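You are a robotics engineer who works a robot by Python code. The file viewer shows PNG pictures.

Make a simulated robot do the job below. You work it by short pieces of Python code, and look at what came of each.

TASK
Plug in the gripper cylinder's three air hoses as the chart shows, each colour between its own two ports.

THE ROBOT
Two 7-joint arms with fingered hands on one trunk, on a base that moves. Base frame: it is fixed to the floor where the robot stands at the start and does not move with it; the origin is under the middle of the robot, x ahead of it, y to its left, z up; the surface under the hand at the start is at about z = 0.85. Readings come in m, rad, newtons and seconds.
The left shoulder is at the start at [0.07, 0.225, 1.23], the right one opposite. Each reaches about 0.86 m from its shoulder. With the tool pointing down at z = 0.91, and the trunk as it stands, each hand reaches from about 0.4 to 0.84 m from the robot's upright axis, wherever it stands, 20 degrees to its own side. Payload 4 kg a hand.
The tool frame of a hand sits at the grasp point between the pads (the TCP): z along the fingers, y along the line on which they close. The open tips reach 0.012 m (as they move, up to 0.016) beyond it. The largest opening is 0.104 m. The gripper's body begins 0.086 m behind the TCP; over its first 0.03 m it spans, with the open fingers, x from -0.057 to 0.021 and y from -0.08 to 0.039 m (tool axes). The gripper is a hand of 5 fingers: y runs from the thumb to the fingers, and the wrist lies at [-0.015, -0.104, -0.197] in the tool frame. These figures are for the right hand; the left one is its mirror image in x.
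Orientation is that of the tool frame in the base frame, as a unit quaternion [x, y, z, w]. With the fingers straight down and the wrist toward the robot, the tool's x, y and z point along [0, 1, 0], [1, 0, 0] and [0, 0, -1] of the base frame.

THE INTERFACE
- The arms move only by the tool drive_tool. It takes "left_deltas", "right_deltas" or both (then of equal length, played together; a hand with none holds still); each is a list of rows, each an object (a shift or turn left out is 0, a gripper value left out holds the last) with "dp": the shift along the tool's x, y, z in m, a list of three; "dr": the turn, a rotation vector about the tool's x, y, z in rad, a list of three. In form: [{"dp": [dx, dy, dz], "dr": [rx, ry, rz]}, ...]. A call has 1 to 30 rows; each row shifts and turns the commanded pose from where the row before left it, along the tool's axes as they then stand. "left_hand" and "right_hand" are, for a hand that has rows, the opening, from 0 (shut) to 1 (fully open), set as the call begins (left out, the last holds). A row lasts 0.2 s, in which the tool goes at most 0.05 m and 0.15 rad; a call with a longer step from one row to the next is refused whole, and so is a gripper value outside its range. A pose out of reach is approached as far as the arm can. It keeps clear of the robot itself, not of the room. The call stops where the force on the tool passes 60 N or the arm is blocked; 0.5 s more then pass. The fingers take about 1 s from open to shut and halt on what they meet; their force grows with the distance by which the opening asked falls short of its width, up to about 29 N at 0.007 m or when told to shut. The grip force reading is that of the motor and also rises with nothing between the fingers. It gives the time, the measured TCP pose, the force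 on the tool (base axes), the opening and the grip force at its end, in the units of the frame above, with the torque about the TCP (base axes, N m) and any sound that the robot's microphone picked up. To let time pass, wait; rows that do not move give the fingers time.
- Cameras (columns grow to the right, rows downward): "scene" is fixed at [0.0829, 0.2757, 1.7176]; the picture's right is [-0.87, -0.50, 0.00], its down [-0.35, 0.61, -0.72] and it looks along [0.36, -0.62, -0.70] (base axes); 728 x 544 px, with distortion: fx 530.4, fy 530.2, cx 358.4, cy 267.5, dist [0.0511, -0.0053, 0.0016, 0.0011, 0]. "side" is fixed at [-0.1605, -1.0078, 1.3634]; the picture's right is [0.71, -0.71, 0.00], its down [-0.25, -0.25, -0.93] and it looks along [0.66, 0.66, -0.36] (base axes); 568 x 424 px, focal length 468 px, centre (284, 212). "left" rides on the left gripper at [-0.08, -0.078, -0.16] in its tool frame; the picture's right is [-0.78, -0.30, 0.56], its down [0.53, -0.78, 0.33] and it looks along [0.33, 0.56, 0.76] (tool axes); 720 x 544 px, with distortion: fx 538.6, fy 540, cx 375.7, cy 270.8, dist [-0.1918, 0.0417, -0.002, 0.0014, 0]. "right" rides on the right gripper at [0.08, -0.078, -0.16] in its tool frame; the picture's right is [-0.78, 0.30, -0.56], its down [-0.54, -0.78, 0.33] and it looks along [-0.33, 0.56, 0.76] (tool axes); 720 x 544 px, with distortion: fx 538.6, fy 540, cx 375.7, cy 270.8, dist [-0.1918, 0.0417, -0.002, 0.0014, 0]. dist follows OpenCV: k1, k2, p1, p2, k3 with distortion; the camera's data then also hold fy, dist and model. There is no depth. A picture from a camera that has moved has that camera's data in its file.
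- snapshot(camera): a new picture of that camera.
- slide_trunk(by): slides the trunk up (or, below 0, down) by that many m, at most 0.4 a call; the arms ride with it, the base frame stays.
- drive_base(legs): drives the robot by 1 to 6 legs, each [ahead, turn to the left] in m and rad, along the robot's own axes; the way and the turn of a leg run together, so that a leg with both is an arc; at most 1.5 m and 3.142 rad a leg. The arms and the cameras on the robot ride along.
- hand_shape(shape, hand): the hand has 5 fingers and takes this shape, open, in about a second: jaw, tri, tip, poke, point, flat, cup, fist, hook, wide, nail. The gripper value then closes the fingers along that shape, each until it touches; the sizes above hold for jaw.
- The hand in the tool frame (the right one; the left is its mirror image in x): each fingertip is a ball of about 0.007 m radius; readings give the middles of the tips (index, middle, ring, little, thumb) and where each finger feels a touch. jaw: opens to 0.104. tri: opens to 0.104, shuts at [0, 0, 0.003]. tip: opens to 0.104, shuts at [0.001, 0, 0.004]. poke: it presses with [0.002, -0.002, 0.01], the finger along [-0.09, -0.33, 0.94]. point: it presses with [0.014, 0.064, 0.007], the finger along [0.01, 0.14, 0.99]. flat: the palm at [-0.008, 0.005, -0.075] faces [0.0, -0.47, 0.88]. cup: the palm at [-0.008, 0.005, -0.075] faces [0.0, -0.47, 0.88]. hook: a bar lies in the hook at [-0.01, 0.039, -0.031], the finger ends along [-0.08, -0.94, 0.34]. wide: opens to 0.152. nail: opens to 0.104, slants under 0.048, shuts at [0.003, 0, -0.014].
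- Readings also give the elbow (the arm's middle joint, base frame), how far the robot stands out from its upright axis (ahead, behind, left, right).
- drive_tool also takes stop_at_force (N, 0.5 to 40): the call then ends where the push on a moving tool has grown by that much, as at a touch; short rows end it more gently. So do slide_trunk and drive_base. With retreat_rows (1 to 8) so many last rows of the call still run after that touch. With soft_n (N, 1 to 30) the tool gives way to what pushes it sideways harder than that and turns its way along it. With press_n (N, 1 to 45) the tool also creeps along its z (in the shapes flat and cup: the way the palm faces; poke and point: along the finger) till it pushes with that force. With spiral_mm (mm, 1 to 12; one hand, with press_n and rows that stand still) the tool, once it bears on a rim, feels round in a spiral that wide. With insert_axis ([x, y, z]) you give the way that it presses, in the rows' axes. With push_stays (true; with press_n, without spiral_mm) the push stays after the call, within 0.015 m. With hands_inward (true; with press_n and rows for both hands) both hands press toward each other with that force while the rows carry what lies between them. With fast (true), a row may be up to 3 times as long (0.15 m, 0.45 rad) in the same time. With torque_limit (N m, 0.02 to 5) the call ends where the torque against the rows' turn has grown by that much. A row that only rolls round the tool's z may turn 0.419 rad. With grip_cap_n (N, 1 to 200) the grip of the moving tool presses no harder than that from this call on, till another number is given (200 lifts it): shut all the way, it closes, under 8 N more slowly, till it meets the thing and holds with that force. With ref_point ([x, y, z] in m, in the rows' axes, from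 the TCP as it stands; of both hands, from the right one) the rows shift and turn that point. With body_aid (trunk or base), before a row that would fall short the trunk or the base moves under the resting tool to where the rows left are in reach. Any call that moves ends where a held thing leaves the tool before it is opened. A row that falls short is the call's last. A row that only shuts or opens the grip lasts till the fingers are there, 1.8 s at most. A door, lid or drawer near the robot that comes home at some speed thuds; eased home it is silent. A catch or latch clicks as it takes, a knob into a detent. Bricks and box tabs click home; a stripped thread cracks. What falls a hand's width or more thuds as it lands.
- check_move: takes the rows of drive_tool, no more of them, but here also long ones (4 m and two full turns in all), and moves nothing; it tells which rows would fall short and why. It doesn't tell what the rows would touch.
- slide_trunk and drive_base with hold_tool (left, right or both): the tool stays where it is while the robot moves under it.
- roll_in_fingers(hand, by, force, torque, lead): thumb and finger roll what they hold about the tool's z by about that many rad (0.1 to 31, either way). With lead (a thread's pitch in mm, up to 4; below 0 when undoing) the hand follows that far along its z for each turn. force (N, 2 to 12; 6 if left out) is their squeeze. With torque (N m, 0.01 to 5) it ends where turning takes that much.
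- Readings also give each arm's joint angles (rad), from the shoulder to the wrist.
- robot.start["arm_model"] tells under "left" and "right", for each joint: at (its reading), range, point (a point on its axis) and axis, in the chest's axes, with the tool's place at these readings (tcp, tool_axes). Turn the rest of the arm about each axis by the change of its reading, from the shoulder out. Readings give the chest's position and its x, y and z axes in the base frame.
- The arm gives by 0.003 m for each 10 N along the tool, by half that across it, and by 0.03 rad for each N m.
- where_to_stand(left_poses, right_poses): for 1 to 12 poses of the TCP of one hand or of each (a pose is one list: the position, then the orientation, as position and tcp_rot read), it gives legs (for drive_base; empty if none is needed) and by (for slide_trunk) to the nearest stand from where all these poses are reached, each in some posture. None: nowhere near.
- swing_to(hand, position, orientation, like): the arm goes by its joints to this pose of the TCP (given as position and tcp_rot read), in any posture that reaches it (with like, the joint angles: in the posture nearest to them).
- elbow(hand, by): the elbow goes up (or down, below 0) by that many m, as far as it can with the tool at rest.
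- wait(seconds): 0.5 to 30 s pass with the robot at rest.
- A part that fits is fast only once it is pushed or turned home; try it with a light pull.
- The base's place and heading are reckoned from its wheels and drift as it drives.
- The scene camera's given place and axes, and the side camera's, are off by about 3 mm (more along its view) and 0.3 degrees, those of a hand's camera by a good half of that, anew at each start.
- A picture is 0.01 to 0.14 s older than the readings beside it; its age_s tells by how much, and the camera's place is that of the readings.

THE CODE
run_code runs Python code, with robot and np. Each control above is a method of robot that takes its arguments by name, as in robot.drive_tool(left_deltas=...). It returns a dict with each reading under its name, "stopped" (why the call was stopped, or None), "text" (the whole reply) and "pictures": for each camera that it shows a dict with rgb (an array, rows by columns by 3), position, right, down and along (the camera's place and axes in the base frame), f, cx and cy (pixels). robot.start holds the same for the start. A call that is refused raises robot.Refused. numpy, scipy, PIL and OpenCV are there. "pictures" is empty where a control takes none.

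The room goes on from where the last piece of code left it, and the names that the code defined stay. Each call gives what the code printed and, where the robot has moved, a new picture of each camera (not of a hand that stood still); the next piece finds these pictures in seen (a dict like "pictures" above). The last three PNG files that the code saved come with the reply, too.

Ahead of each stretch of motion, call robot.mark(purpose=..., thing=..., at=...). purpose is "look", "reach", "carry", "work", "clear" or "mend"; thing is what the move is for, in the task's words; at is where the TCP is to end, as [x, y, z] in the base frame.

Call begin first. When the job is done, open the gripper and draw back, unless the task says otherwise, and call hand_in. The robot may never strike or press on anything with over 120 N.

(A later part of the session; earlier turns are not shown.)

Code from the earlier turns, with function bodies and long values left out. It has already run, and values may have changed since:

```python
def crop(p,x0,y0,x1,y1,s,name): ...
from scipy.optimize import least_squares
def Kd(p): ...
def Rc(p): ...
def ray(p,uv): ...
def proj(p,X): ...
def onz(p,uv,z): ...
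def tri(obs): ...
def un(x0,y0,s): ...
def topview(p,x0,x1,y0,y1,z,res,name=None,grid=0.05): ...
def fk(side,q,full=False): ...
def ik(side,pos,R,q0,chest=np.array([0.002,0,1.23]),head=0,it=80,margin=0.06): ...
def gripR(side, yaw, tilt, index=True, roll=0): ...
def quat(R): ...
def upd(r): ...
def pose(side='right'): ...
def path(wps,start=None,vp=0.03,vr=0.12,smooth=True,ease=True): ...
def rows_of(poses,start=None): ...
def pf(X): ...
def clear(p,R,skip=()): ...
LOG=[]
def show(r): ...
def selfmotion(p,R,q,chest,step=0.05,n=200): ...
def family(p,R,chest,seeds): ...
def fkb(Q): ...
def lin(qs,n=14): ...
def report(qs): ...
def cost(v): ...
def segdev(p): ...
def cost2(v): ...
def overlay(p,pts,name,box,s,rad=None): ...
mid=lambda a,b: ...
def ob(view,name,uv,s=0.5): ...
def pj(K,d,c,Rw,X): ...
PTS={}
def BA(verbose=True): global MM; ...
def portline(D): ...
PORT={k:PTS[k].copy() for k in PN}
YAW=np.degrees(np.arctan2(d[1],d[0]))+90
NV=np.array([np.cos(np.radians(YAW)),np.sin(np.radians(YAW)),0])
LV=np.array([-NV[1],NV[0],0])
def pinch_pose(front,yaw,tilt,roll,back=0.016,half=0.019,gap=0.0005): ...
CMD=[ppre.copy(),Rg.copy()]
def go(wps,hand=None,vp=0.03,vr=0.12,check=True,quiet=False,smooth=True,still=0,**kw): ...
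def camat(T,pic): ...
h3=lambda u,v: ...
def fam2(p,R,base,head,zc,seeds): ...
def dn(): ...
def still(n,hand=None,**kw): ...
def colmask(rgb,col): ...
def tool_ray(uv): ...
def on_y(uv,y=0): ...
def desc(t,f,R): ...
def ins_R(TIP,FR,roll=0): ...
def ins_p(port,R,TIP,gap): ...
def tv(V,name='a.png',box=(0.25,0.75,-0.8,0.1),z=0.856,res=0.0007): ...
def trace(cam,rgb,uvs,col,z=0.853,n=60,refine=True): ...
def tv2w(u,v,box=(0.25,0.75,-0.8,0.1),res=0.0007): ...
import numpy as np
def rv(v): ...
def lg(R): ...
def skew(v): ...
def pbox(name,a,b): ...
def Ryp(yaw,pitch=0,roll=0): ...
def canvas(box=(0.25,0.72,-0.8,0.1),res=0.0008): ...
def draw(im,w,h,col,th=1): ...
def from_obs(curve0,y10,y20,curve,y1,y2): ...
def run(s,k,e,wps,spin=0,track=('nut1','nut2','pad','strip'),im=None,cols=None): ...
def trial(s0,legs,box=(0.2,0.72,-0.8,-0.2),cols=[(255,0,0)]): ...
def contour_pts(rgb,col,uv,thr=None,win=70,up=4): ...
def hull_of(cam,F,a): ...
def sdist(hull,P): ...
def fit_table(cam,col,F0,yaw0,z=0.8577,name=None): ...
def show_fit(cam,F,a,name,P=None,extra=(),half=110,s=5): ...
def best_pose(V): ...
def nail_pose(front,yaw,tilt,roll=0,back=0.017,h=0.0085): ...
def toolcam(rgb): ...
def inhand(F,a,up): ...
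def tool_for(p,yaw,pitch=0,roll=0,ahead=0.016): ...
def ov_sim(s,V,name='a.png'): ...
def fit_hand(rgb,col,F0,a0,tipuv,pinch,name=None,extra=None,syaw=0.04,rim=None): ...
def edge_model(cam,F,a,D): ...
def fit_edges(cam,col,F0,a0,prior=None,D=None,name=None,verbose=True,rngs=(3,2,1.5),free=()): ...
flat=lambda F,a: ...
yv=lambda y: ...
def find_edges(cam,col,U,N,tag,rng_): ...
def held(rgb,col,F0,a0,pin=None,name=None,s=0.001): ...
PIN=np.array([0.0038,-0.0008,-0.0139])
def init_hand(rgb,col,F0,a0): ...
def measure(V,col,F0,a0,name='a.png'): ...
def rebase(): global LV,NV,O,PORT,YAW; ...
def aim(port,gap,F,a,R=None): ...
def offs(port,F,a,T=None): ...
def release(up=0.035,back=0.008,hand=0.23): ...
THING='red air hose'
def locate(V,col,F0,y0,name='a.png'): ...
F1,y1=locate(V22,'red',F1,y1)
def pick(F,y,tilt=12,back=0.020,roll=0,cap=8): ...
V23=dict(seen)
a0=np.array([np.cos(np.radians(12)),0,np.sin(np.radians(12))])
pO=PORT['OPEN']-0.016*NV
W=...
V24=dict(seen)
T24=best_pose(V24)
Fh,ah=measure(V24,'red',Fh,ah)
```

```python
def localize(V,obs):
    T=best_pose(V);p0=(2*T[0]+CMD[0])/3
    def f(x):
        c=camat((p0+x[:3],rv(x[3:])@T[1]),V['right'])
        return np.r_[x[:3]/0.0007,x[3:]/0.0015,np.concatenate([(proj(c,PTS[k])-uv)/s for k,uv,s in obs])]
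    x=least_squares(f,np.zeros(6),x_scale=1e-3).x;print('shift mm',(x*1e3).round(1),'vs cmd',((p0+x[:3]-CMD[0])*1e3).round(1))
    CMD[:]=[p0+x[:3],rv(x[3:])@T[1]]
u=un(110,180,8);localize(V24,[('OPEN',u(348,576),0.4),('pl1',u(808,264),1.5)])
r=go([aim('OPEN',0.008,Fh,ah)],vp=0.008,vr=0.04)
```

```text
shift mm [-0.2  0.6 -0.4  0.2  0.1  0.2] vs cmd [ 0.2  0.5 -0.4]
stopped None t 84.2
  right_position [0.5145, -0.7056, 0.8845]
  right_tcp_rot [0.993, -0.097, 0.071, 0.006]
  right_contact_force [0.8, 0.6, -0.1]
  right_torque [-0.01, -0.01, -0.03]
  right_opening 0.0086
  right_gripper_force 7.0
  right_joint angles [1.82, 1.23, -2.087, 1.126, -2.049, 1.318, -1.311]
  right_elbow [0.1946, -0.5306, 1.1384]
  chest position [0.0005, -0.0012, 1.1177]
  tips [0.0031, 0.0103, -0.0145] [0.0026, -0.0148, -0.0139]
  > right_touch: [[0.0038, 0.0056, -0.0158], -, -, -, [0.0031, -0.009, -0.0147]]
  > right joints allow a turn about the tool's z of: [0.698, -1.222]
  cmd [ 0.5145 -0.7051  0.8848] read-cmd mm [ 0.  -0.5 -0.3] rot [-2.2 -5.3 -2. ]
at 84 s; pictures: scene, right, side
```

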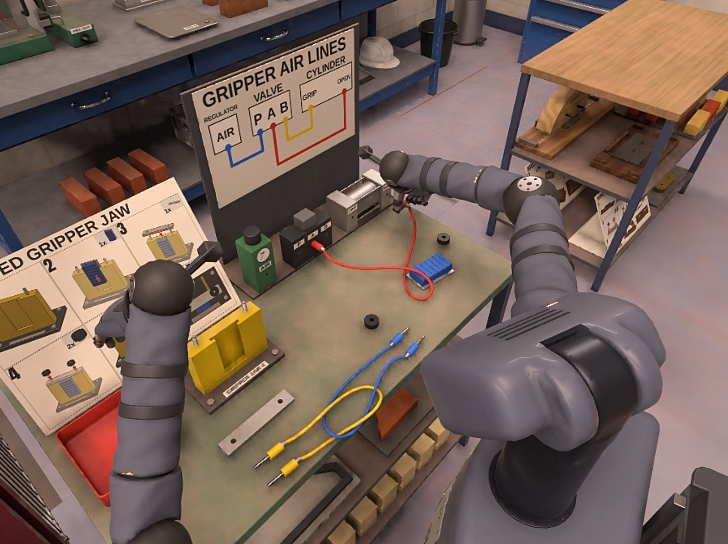

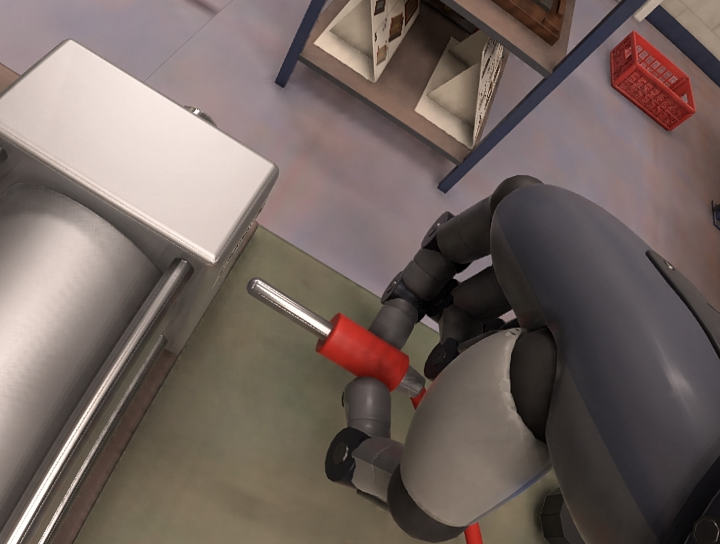

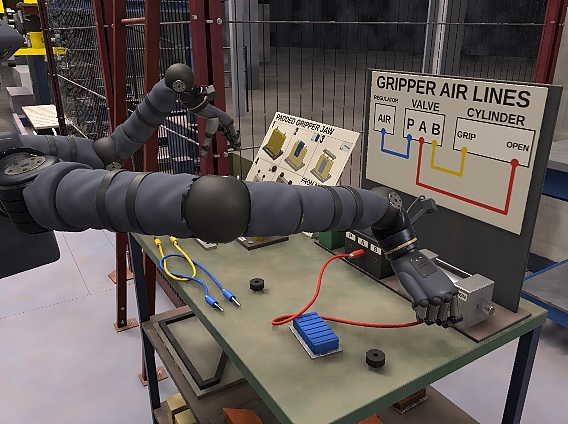

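```python
V25=dict(seen);T25=best_pose(V25);print('read-cmd',T25[0]-CMD[0],lg(T25[1]@CMD[1].T))
Fh,ah=measure(V25,'red',Fh,ah);offs('OPEN',Fh,ah);offs('OPEN',Fh,ah,T25)
overlay(camat(CMD,V25['right']),[PORT['OPEN'],PTS['pl1']],'b.png',(160,200,320,350),6)
```

```text
read-cmd [ 0.0004 -0.0015 -0.0001] [-0.0032 -0.0054 -0.0029]
F [ 0.0241  0.     -0.0124] tip [ 0.0508  0.0015 -0.0097] pinch [ 0.0052 -0.001  -0.0144] tilt 5.8 yaw 3.1
F [ 0.0243 -0.0002 -0.0129] tip [ 0.0511  0.0012 -0.0104] pinch [ 0.0055 -0.0012 -0.0147] tilt 5.4 yaw 2.9
   res {np.str_('bs'): (-0.09, 21), np.str_('fr'): (0.06, 14), np.str_('ps'): (0.02, 16), np.str_('rr'): (0.01, 13)} cost 7.2 {}
origin 209 246
F [ 0.0241 -0.     -0.0125] tip [ 0.0509  0.0014 -0.0098] pinch [ 0.0053 -0.001  -0.0144] tilt 5.7 yaw 3.1
tip n,l,z mm [-8.2 -0.4  1.7] dir l,z deg [-0.9  2.1]
tip n,l,z mm [-7.5 -1.9  1.9] dir l,z deg [-1.   2.5]
at 84 s; pictures: a.png, b.png
```

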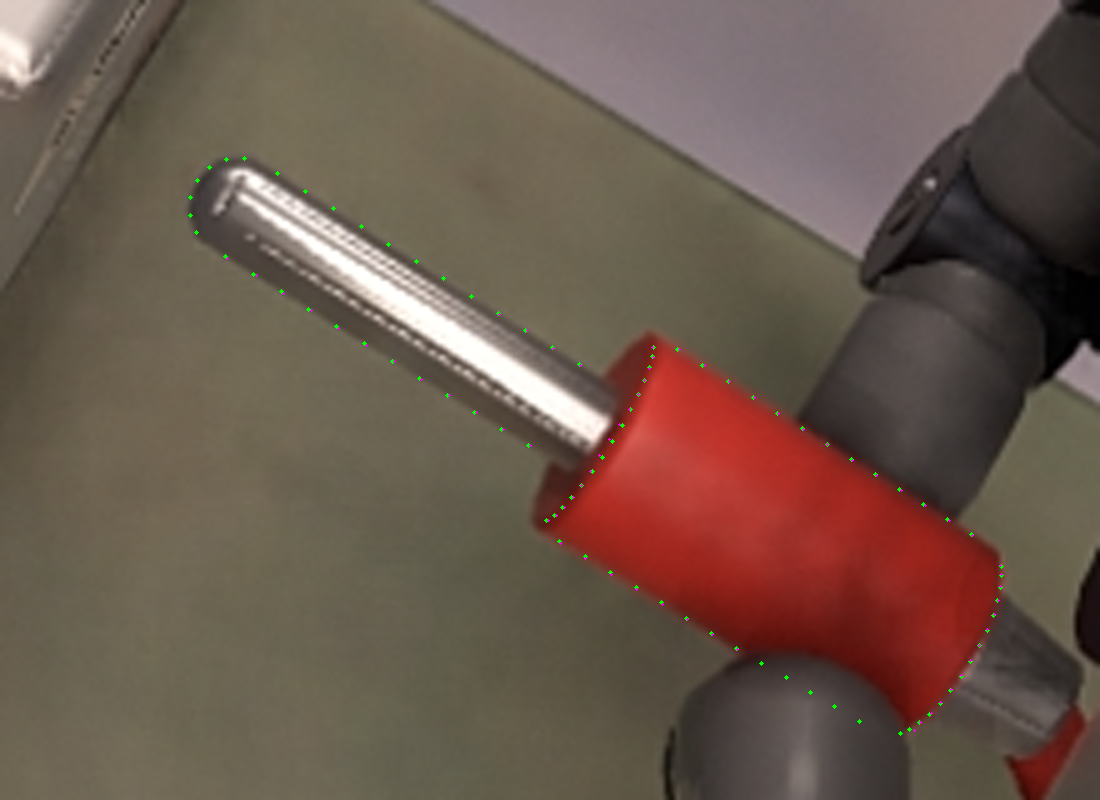

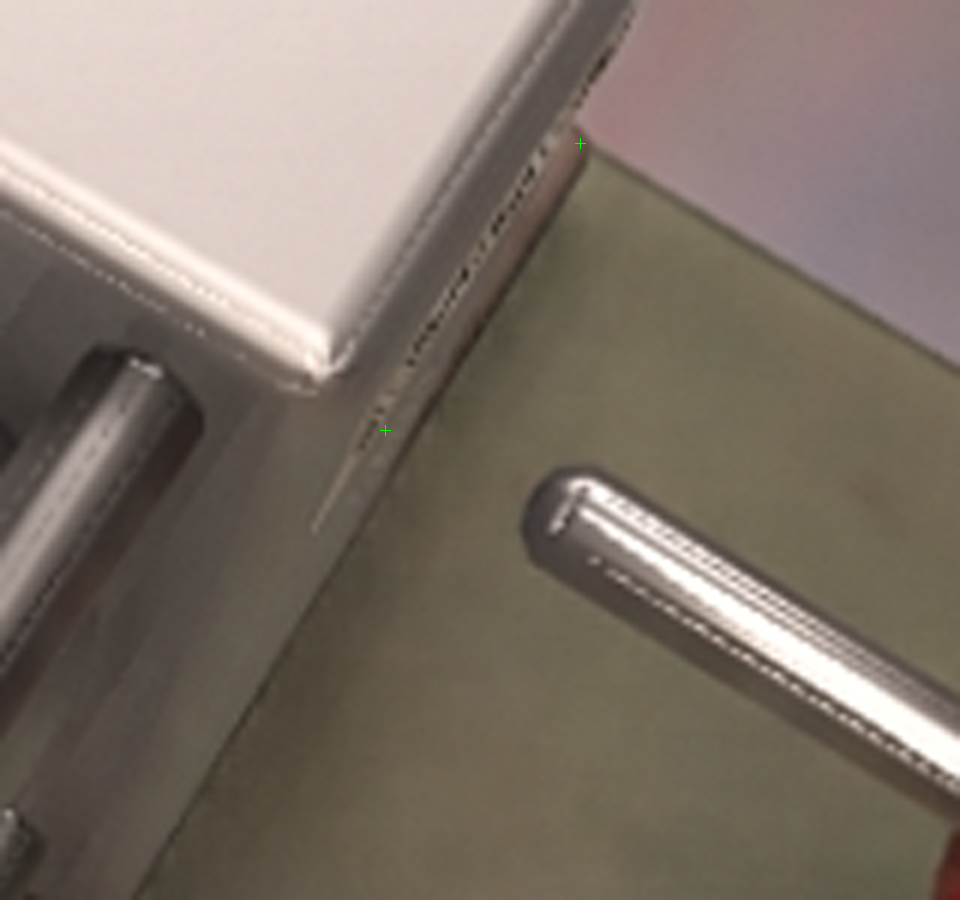

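```python
def insert(port,F,a,frac=0.5,over=0.008):
    R1_=aim(port,0,F,a)[1];R=rv(lg(R1_@CMD[1].T)*frac)@CMD[1]
    at=lambda d:PORT[port]+d*NV-R@(F+a*0.030)
    home=PORT[port]-R1_@F
    robot.mark(purpose='work',thing=THING,at=[float(x) for x in home])
    r=go([(at(-0.003),R),(at(0.003),R),(home-0.019*NV,R1_)],vp=0.003,vr=0.02,smooth=False,stop_at_force=4.0,quiet=True)
    p,Rr=pose();d=(p+Rr@(F+a*0.03)-PORT[port])@NV;print('stage 1',r['stopped'],'depth %.4f'%d,r['right_contact_force'],r['right_gripper_force'])
    if d<0.007: return False
    if r['stopped']: CMD[:]=[home+(d-0.030)*NV,R1_]
    r=go([(home+over*NV,R1_)],vp=0.002,smooth=False,stop_at_force=26.0,grip_cap_n=29,quiet=True)
    p,Rr=pose();d=(p+Rr@(F+a*0.03)-PORT[port])@NV;snap='heard' in r['text']
    print('stage 2',r['stopped'],'depth %.4f'%d,r['right_contact_force'],r['right_gripper_force'],[l for l in r['text'].split('\n') if 'heard' in l])
    return snap
def pull(by=None):
    r=LOG[-1];f=-np.array(r['right_contact_force'])@NV;by=(f+4.5)*0.00052 if by is None else by
    r=go([(CMD[0]-by*NV,CMD[1])],vp=0.003,still=2,quiet=True);print('pull N %.1f'%(np.array(r['right_mean force'])@NV),'hand ahead of cmd mm %.1f'%((pose()[0]-CMD[0])@NV*1e3),r['stopped']);return r
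ok=insert('OPEN',Fh,ah)
if ok: pull()
```

```text
stage 1 None depth 0.0090 [-1.9, -0.1, -0.4] 6.6
stage 2 stopped in row 11 (right hand): the force on the tool changed by as much as was asked; the commanded pose now lies on the row's line, as far along as the tool got depth 0.0160 [-11.4, 6.4, 0.3] 29.1 []
at 89 s; pictures: scene, right, side
```

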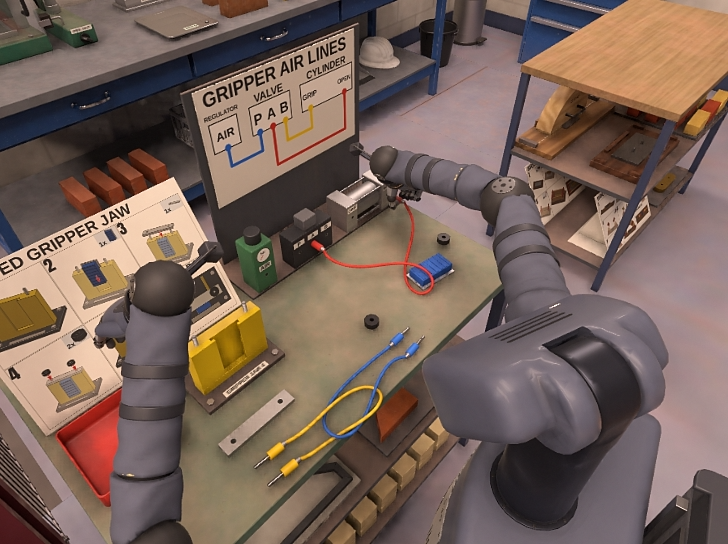

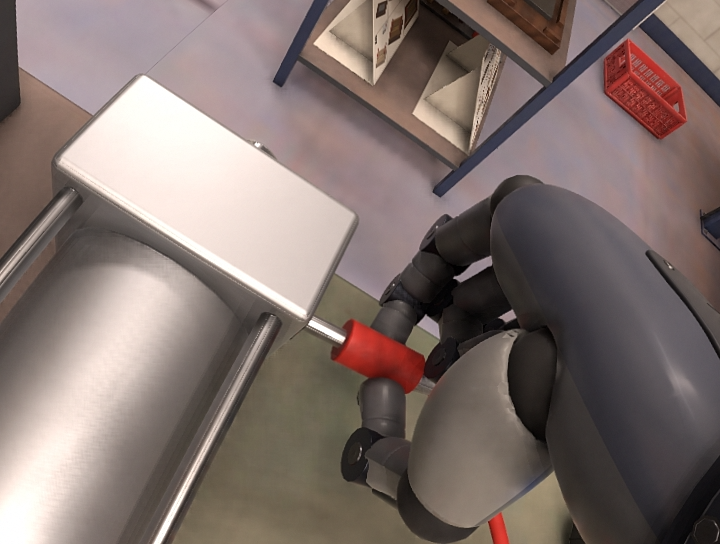

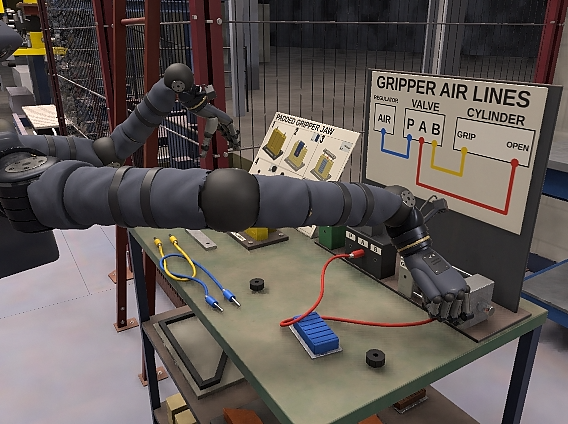

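```python
V26=dict(seen);T26=best_pose(V26);print(LOG[-1]['text'][LOG[-1]['text'].find('right_position'):])
Fj,aj=init_hand(V26['right']['rgb'],'red',Fh-ah*0.005,ah)
Fj,aj=held(V26['right']['rgb'],'red',Fj,aj,PIN,'a.png');offs('OPEN',Fj,aj,T26);print(pf(T26[0]+T26[1]@Fj)-pf(PORT['OPEN']))
Fk,ak=held(V26['right']['rgb'],'red',Fj,aj);offs('OPEN',Fk,ak,T26)
print(LOG[-2]['right_position'],LOG[-2]['right_torque'],LOG[-2]['right_joint angles'])
```

```text
right_position: [0.5369, -0.7135, 0.8829]
right_tcp_rot: [0.994, -0.096, 0.054, 0.008]
right_contact_force: [-11.4, 6.4, 0.3]
right_torque: [-0.11, -0.18, -0.08]
right_opening: 0.0066
right_gripper_force: 29.1
right_shape: nail
right_fingertips: [[0.005, 0.0096, -0.0144], [-0.0087, -0.0021, -0.0593], [-0.0243, -0.0037, -0.0652], [-0.0376, -0.0046, -0.0701], [-0.0007, -0.0113, -0.0158]]
right_touch: [[0.0032, 0.0066, -0.0153], -, -, -, [-0.0015, -0.0086, -0.0167]]
right_joint angles: [1.744, 1.107, -2.068, 0.911, -1.97, 1.283, -1.412]
right_elbow: [0.2345, -0.5142, 1.1377]
right joints allow a turn about the tool's z of: [0.349, -1.222]
trunk travel left (down, up): [-0.613, 0.327]
robot x, y, heading: [0.003, 0.0002, 0.003]
stands out: [0.685, 0.27, 0.308, 0.768]
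chest position: [-0.0015, 0.0006, 1.1177]
chest axes: [[1.0, 0.0012, 0.0018], [-0.0012, 1.0, -0.0009], [-0.0018, 0.0009, 1.0]]
stopped in row 11 (right hand): the force on the tool changed by as much as was asked; the commanded pose now lies on the row's line, as far along as the tool got
   res {np.str_('bs'): (-0.25, 17), np.str_('fr'): (-0.0, 14), np.str_('ps'): (0.15, 10), np.str_('rr'): (-0.04, 13)} cost 14.0 {}
origin 223 254
F [ 0.0188 -0.0001 -0.0137] tip [ 0.0455 -0.0009 -0.0102] pinch [-0.      0.0005 -0.0162] tilt 7.4 yaw -1.8
tip n,l,z mm [11.3 -1.2 -2.3] dir l,z deg [ 4.  -1.3]
[[-0.0186 -0.0033 -0.0017]]
F [ 0.0198 -0.0011 -0.0155] tip [ 0.0465 -0.0022 -0.0127] pinch [ 0.0009 -0.0003 -0.0175] tilt 5.9 yaw -2.4
tip n,l,z mm [12.   0.2  0.4] dir l,z deg [4.7 0.2]
[0.5307, -0.7089, 0.886] [-0.02, -0.03, 0.0] [1.777, 1.14, -2.075, 0.976, -1.988, 1.302, -1.405]
at 89 s; pictures: a.png
```

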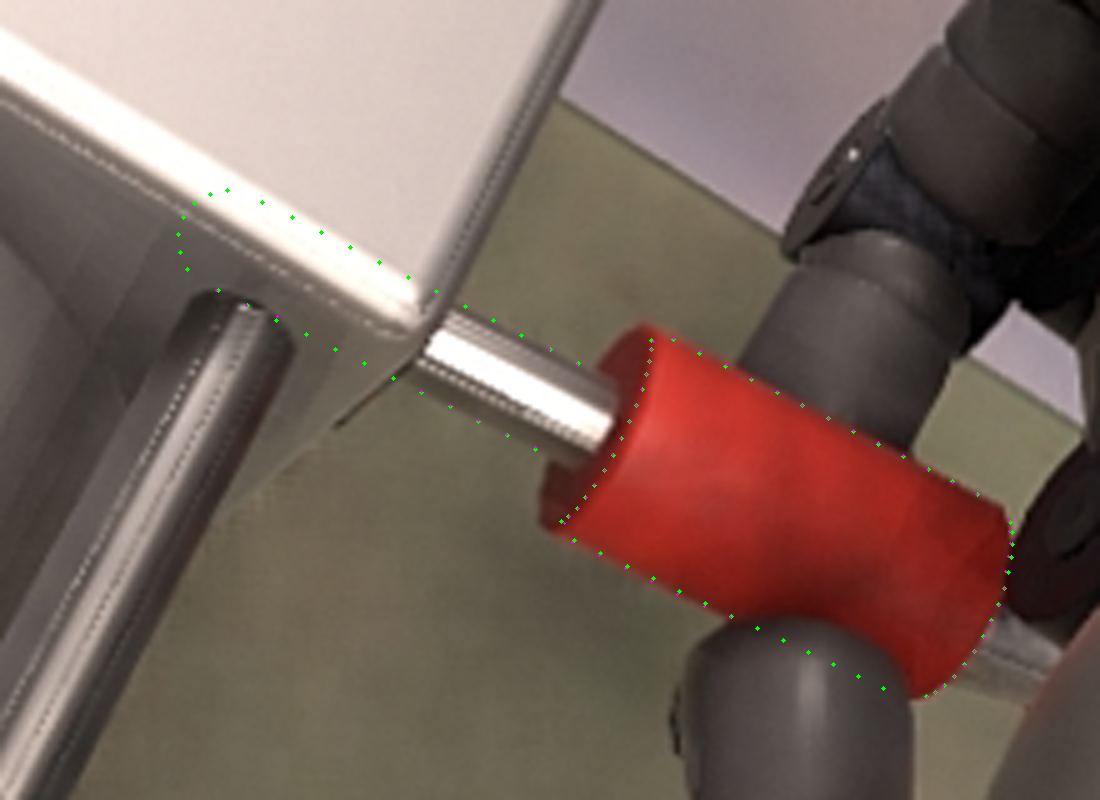

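```python
R_ins=CMD[1].copy();home=PORT['OPEN']-R_ins@Fh
d=(T26[0]-home)@NV;CMD[0]=home+d*NV
print('actual-cmd l,z',(T26[0]-CMD[0])@LV,(T26[0]-CMD[0])[2])
def frep(r):
    f=np.array(r.get('right_mean force') or r['right_contact_force']);e=pose()[0]-CMD[0]
    print('F n,l,z',np.array([f@NV,f@LV,f[2]]).round(1),'torque',r['right_torque'],'err mm',(np.array([e@NV,e@LV,e[2]])*1e3).round(1),'grip',r['right_gripper_force'],r['stopped'],[l for l in r['text'].split('\n') if 'heard' in l])
robot.mark(purpose='mend',thing=THING,at=[float(x) for x in home])
r=go([(CMD[0]+0.002*LV-0.002*NV+[0,0,0.0005],R_ins)],vp=0.002,still=2,quiet=True);frep(r)
```

```text
actual-cmd l,z -0.0030367559192477885 -0.0024746415048134685
F n,l,z [-7.   1.5 -0.2] torque [-0.03, -0.11, -0.06] err mm [ 0.7 -4.2 -3.1] grip 28.8 None []
at 90 s; pictures: scene, side
```

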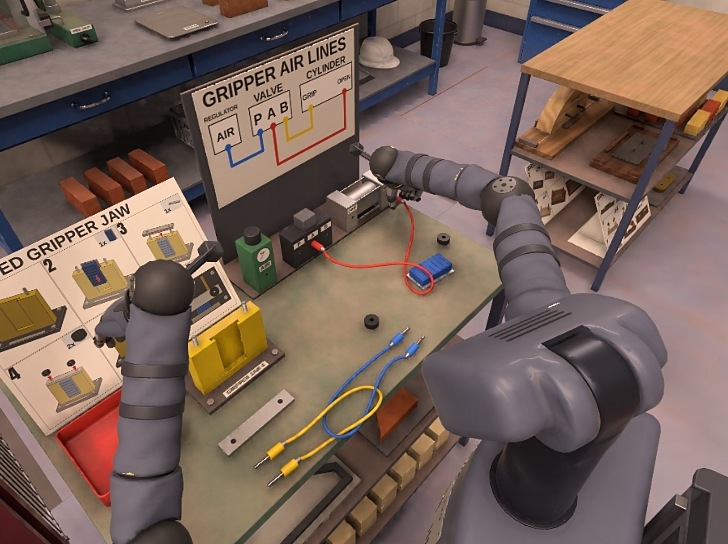

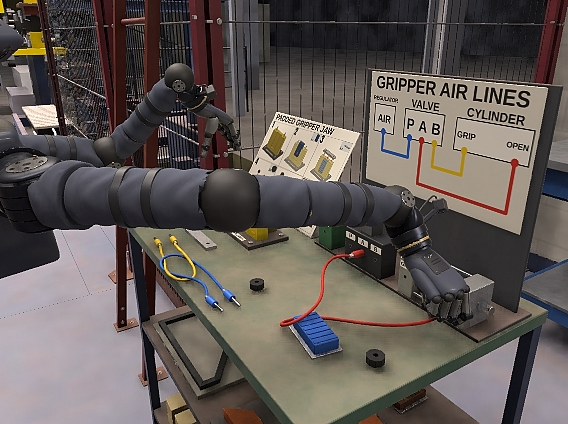

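```python
V27=dict(robot.snapshot(camera='right')['pictures']);T27=best_pose(V27)
def jam(V,T,port,col,F,a):
    Fj,aj=init_hand(V['right']['rgb'],col,F,a);Fj,aj=held(V['right']['rgb'],col,Fj,aj,PIN,'a.png',s=0.002);offs(port,Fj,aj,T);print('front n,l,z',((pf(T[0]+T[1]@Fj)-pf(PORT[port]))*1e3).round(1));return Fj,aj
Fj,aj=jam(V27,T27,'OPEN','red',Fk,ak)
```

```text
res {np.str_('bs'): (-0.12, 20), np.str_('fr'): (0.02, 14), np.str_('ps'): (0.11, 10), np.str_('rr'): (0.01, 14)} cost 9.6 {}
origin 222 252
F [ 0.0201 -0.0006 -0.0152] tip [ 0.0468 -0.0013 -0.0124] pinch [ 0.0012 -0.0001 -0.0172] tilt 6.0 yaw -1.5
tip n,l,z mm [11.7 -0.8  0.1] dir l,z deg [3.6 0.1]
front n,l,z [[-18.2  -2.7   0.1]]
at 90 s; pictures: a.png
```

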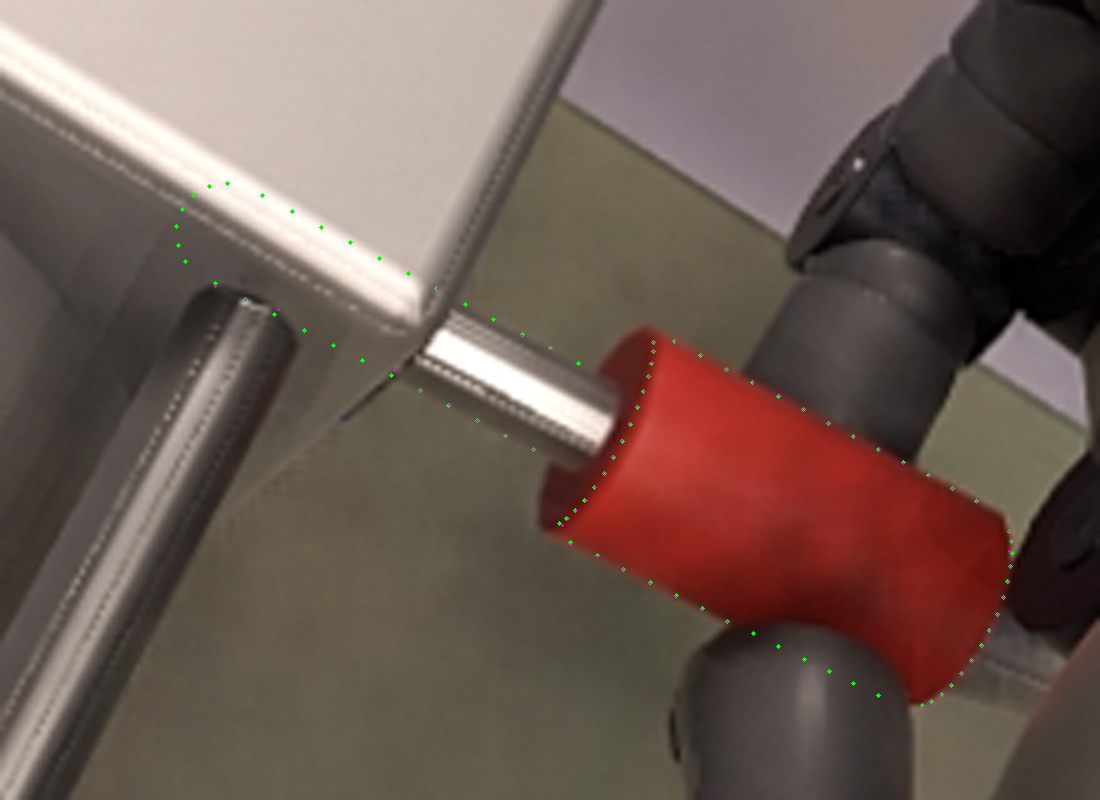

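```python
import inspect, time
V={c:robot.snapshot(camera=c)['pictures'][c] for c in ['right','scene','side']}
from PIL import Image
Image.fromarray(V['right']['rgb']).save('b.png')
Image.fromarray(V['scene']['rgb']).save('c.png')
T=best_pose(V)
Fj,aj=jam(V,T,'OPEN','red',Fj,aj)
frep(LOG[-1])
print(CMD[0],pose()[0],home, ((pf(pose()[0])-pf(home))*1e3).round(1),((pf(CMD[0])-pf(home))*1e3).round(1))
for r in LOG[-6:]:
    print(r['t'] if 't' in r else '', ((pf(np.array(r['right_position']))-pf(home))*1e3).round(1), r['right_contact_force'], r['stopped'])
print(LOG[-1]['text'])
```

```text
res {np.str_('bs'): (-0.12, 20), np.str_('fr'): (0.03, 14), np.str_('ps'): (0.14, 9), np.str_('rr'): (0.0, 15)} cost 10.6 {}
origin 222 252
F [ 0.0201 -0.0006 -0.0152] tip [ 0.0468 -0.0013 -0.0125] pinch [ 0.0012 -0.0001 -0.0172] tilt 5.9 yaw -1.6
tip n,l,z mm [11.7 -0.7  0.1] dir l,z deg [3.7 0.1]
front n,l,z [[-18.2  -2.7   0.1]]
F n,l,z [-7.   1.5 -0.2] torque [-0.03, -0.11, -0.06] err mm [ 0.7 -4.2 -3.1] grip 28.8 None []
[ 0.5367 -0.7087  0.8856] [ 0.5365 -0.713   0.8825] [ 0.551  -0.7141  0.8851] [[-14.4  -2.2  -2.6]] [[-15.1   2.    0.5]]
77.8 [[-76.3 100.9 -43. ]] [0.0, 0.2, 3.6] None
82.7 [[-59.    0.9  -1. ]] [0.3, 0.7, 0.5] None
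84.2 [[-37.5  -0.1  -0.6]] [0.8, 0.6, -0.1] None
86.3 [[-20.9   0.4   0.9]] [-1.9, -0.1, -0.4] None
89.1 [[-13.9  -2.6  -2.2]] [-11.4, 6.4, 0.3] stopped in row 11 (right hand): the force on the tool changed by as much as was asked; the commanded pose now lies on the row's line, as far along as the tool got
90.3 [[-14.4  -2.2  -2.6]] [-6.4, 2.4, 0.1] None
t: 90.3
left_position: [0.6101, 0.0003, 1.0569]
left_tcp_rot: [0.707, 0.707, -0.001, 0.001]
left_contact_force: [-0.7, 0.4, -0.3]
left_mean force: [-0.07, -0.14, 0.06]
left_torque: [-0.02, 0.0, -0.01]
left_opening: 0.1034
left_gripper_force: 0.1
left_shape: jaw
left_fingertips: [[-0.0058, 0.0577, 0.0028], [0.0111, 0.0596, 0.0042], [0.0278, 0.0601, -0.0001], [0.0429, 0.0572, -0.0189], [0.0002, -0.0592, 0.0022]]
left_joint angles: [1.316, 0.021, -0.733, 1.461, 0.476, -1.941, 0.791]
left_elbow: [0.3924, 0.2179, 1.049]
right_position: [0.5365, -0.713, 0.8825]
right_tcp_rot: [0.994, -0.097, 0.053, 0.007]
right_contact_force: [-6.4, 2.4, 0.1]
right_mean force: [-6.44, 3.07, -0.23]
right_torque: [-0.03, -0.11, -0.06]
right_opening: 0.0066
right_gripper_force: 28.8
right_shape: nail
right_fingertips: [[0.005, 0.0096, -0.0144], [-0.0087, -0.0021, -0.0593], [-0.0243, -0.0037, -0.0652], [-0.0376, -0.0046, -0.0701], [-0.0007, -0.0113, -0.0158]]
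right_touch: [[0.0046, 0.0056, -0.0162], -, -, -, [-0.0007, -0.0076, -0.0174]]
right_joint angles: [1.745, 1.108, -2.066, 0.918, -1.974, 1.288, -1.408]
right_elbow: [0.2323, -0.5128, 1.1393]
right joints allow a turn about the tool's z of: [0.349, -1.222]
trunk travel left (down, up): [-0.613, 0.327]
robot x, y, heading: [0.0028, 0.0002, 0.001]
stands out: [0.687, 0.27, 0.308, 0.766]
chest position: [-0.0008, -0.0002, 1.1182]
chest axes: [[1.0, -0.0003, 0.0009], [0.0003, 1.0, -0.0002], [-0.0009, 0.0002, 1.0]]
at 90 s; pictures: b.png, c.png, a.png
```

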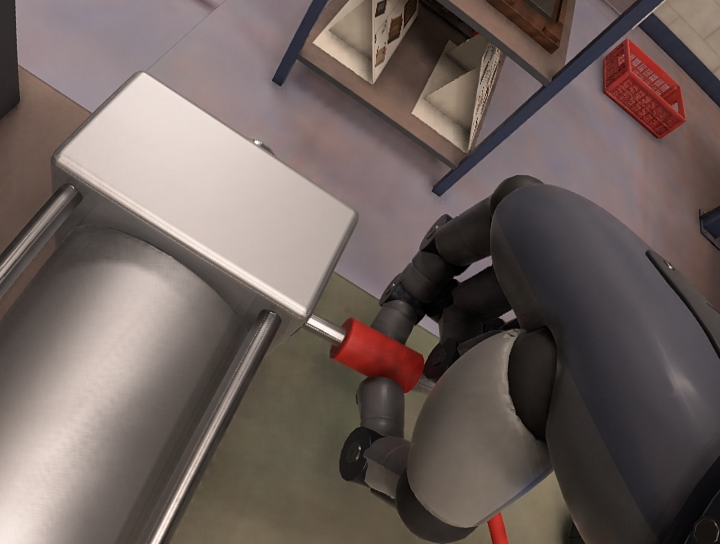

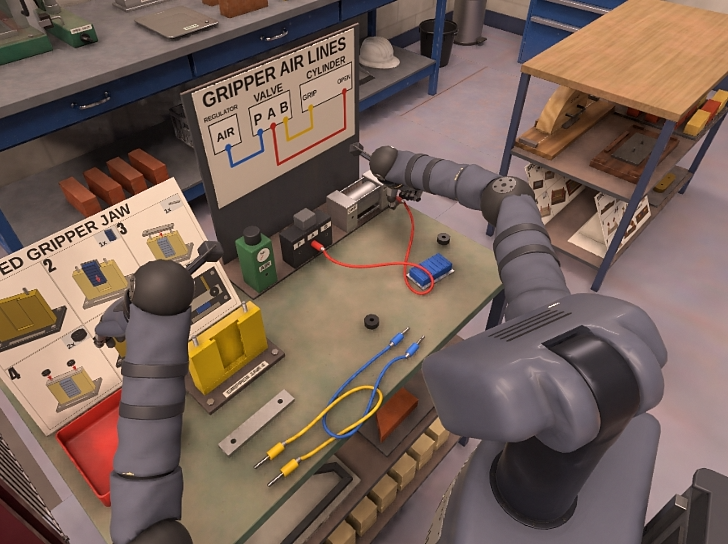

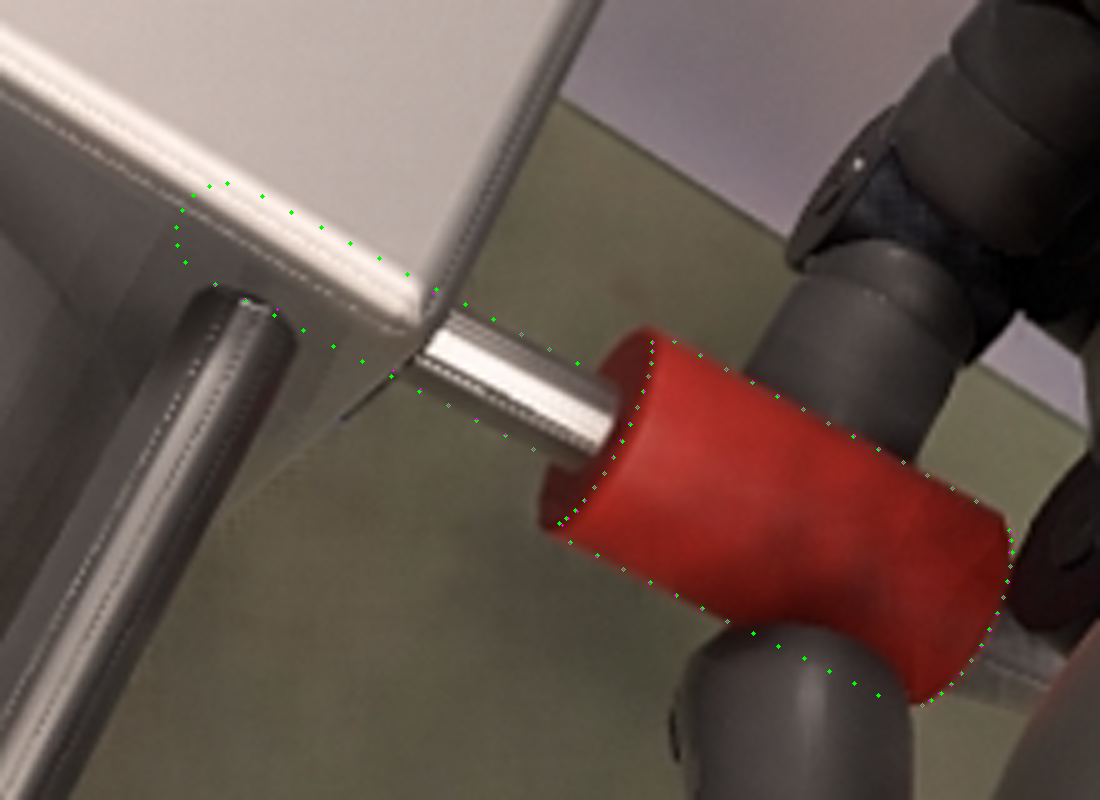

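```python
robot.mark(purpose='work',thing=THING,at=[float(x) for x in home])
r=go([(CMD[0]+0.003*LV-0.001*NV,CMD[1])],vp=0.002,smooth=False,still=2,quiet=True)
frep(r)
V={c:robot.snapshot(camera=c)['pictures'][c] for c in ['right']}
T=best_pose(V)
Fj,aj=jam(V,T,'OPEN','red',Fj,aj)
```

```text
F n,l,z [-4.7 -1.1 -0.2] torque [0.01, -0.09, -0.1] err mm [ 2.2 -4.9 -4.5] grip 29.0 None []
   res {np.str_('bs'): (-0.1, 20), np.str_('fr'): (0.0, 12), np.str_('ps'): (0.36, 8), np.str_('rr'): (-0.02, 14)} cost 11.8 {}
origin 222 247
F [ 0.0208  0.0007 -0.0154] tip [ 0.0476  0.0018 -0.0126] pinch [ 0.002  -0.     -0.0174] tilt 6.0 yaw 2.3
tip n,l,z mm [12.3 -0.9 -1.3] dir l,z deg [-0.2 -0.1]
front n,l,z [[-17.7  -0.8  -1.2]]
at 91 s; pictures: scene, right, side, a.png
```

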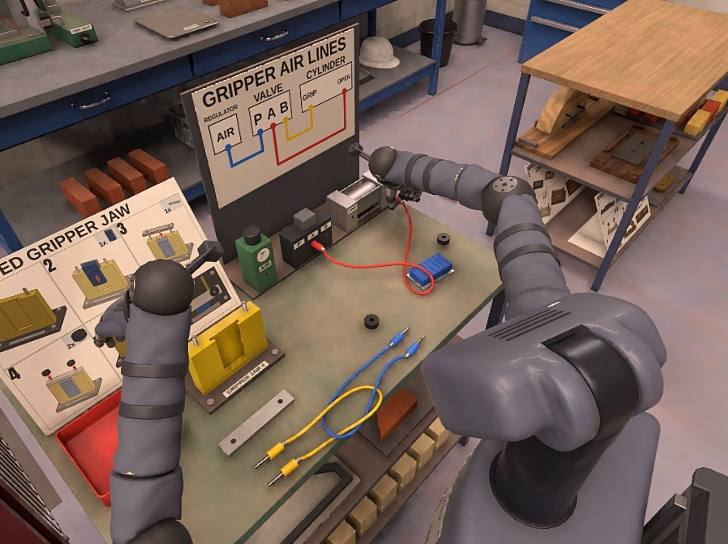

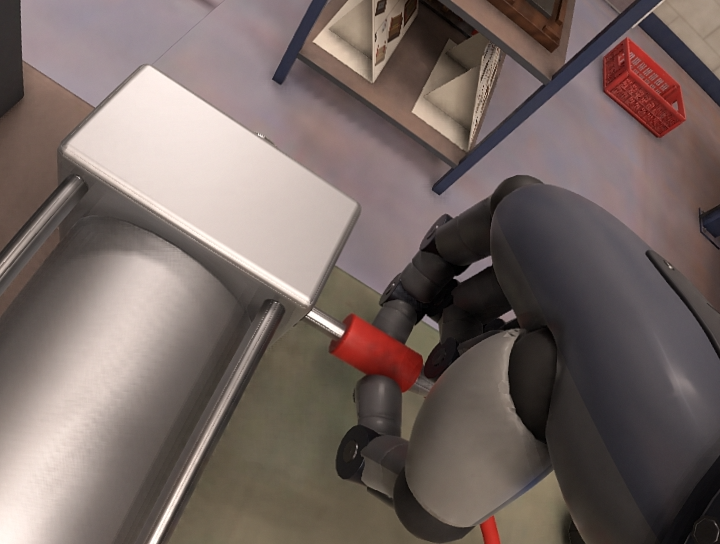

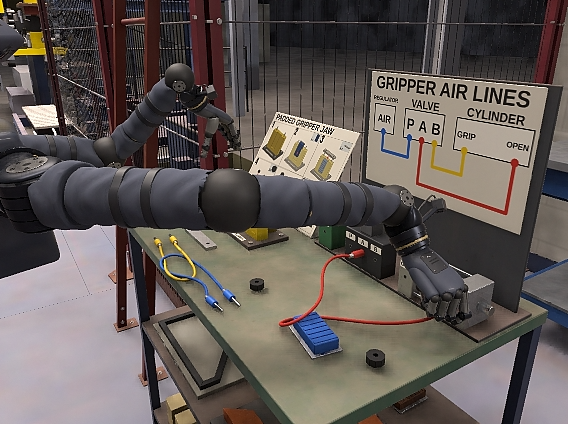

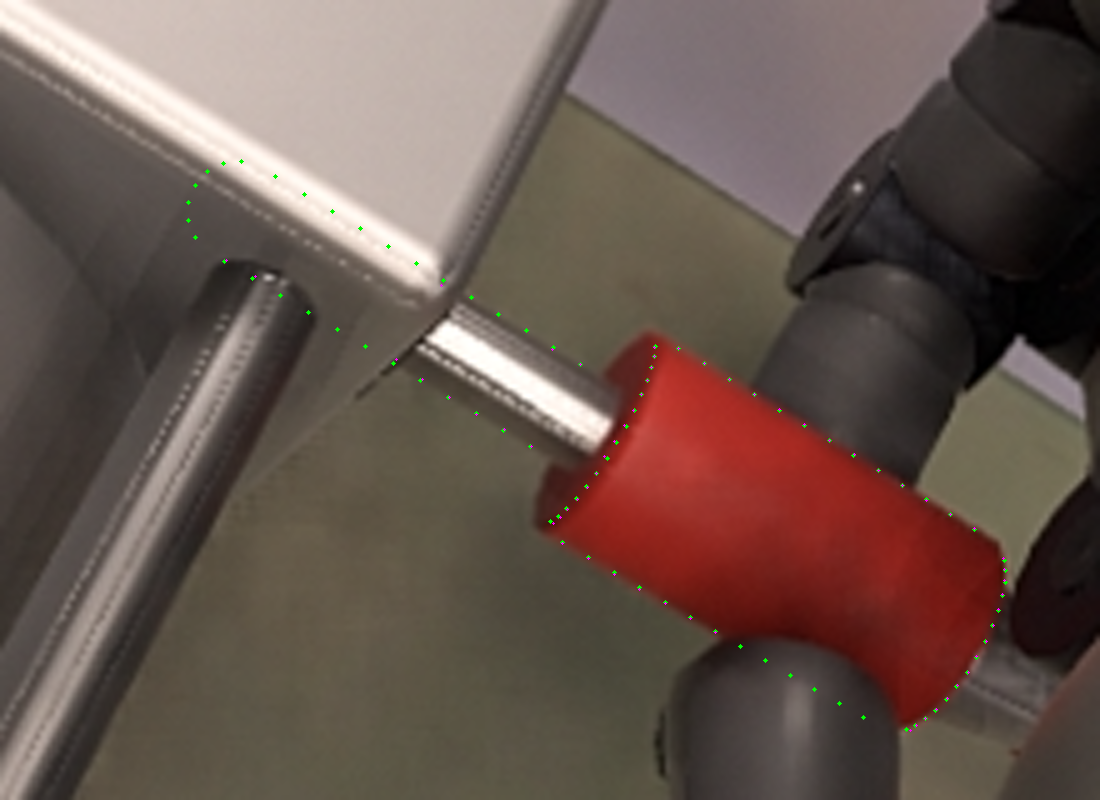

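```python
r=go([(CMD[0]+0.012*NV+0.0012*LV+[0,0,0.0012],CMD[1])],vp=0.002,smooth=False,still=2,quiet=True,stop_at_force=26.0)
frep(r)
V={c:robot.snapshot(camera=c)['pictures'][c] for c in ['right']}
T=best_pose(V)
Fj,aj=jam(V,T,'OPEN','red',Fj,aj)
```

```text
F n,l,z [-13.1   0.3  -1.8] torque [-0.07, -0.25, -0.17] err mm [-2.7 -7.2 -4.2] grip 29.4 None []
   res {np.str_('bs'): (-0.06, 20), np.str_('fr'): (-0.0, 12), np.str_('ps'): (0.08, 5), np.str_('rr'): (0.02, 9)} cost 10.3 {}
origin 225 251
F [ 0.0192  0.0004 -0.0152] tip [ 0.0459  0.0006 -0.0119] pinch [ 0.0003  0.0002 -0.0174] tilt 6.9 yaw 0.4
tip n,l,z mm [18.3 -1.6 -0.4] dir l,z deg [ 1.4 -1. ]
front n,l,z [[-11.7  -2.4   0.1]]
at 93 s; pictures: scene, right, side, a.png
```

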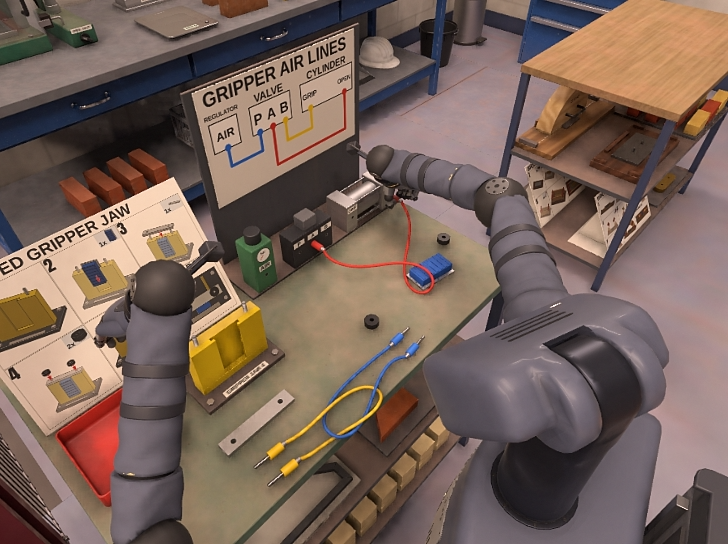

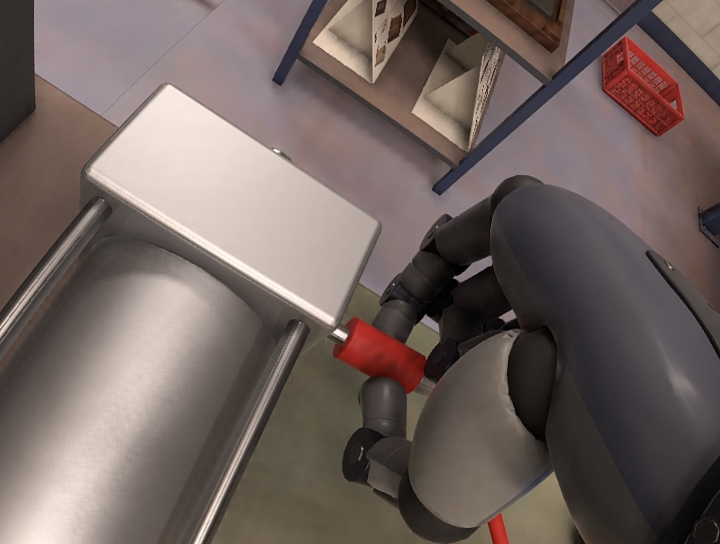

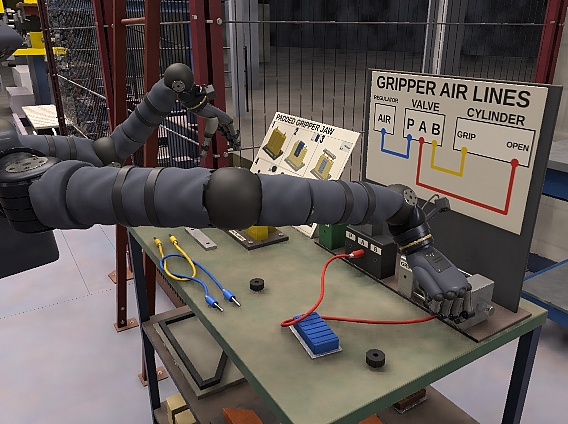

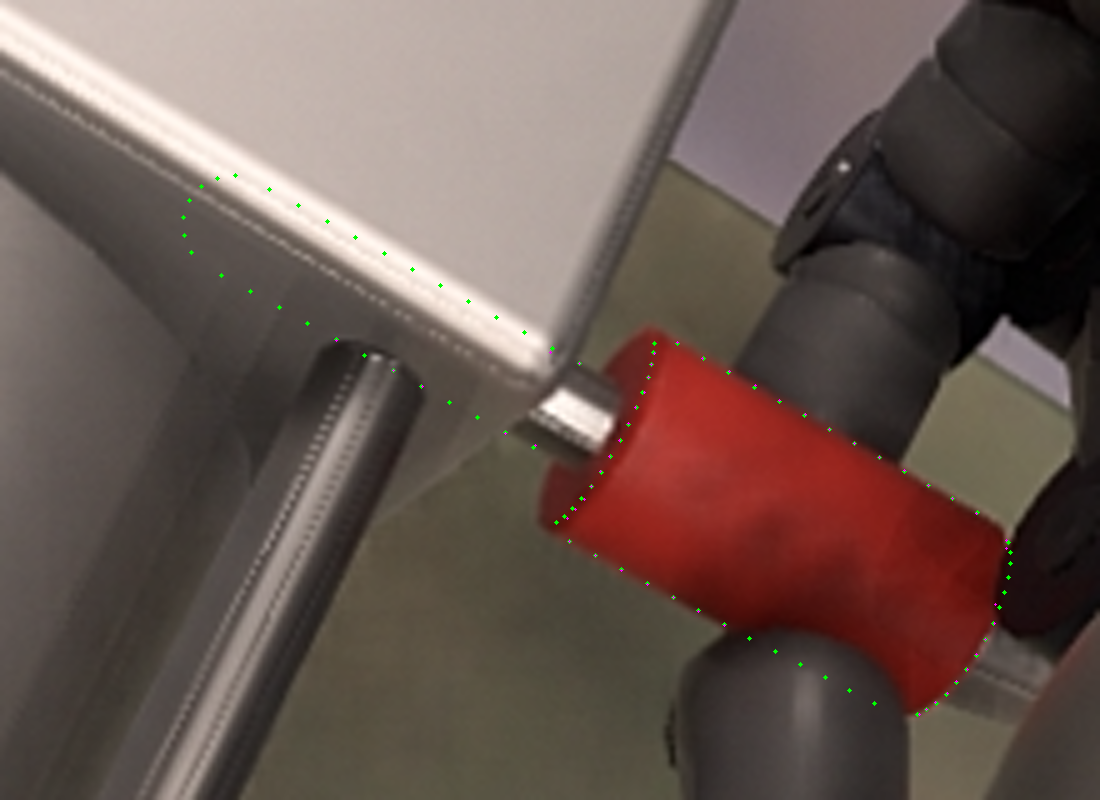

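```python
r=go([(CMD[0]+0.015*NV+0.0015*LV+[0,0,0.0],CMD[1])],vp=0.002,smooth=False,still=2,quiet=True,stop_at_force=15.0)
frep(r)
V={c:robot.snapshot(camera=c)['pictures'][c] for c in ['right']}
T=best_pose(V)
Fj,aj=jam(V,T,'OPEN','red',Fj,aj)
```

```text
F n,l,z [-17.3   0.4  -3.4] torque [-0.06, -0.24, -0.16] err mm [-4.5 -6.1 -5.5] grip 28.7 None ['heard: snap']
   res {np.str_('bs'): (-0.04, 10), np.str_('ps'): (0.06, 2), np.str_('rr'): (-0.0, 1)} cost 2.9 {}
origin 242 256
F [ 0.0109  0.0049 -0.01  ] tip [0.0293 0.0143 0.0072] pinch [-0.0021 -0.0018 -0.0221] tilt 43.0 yaw 20.5
tip n,l,z mm [ 16.9 -15.1 -24.8] dir l,z deg [-18.9 -32.3]
front n,l,z [[-5.8 -5.2 -7.9]]
at 96 s; pictures: scene, right, side, a.png
```

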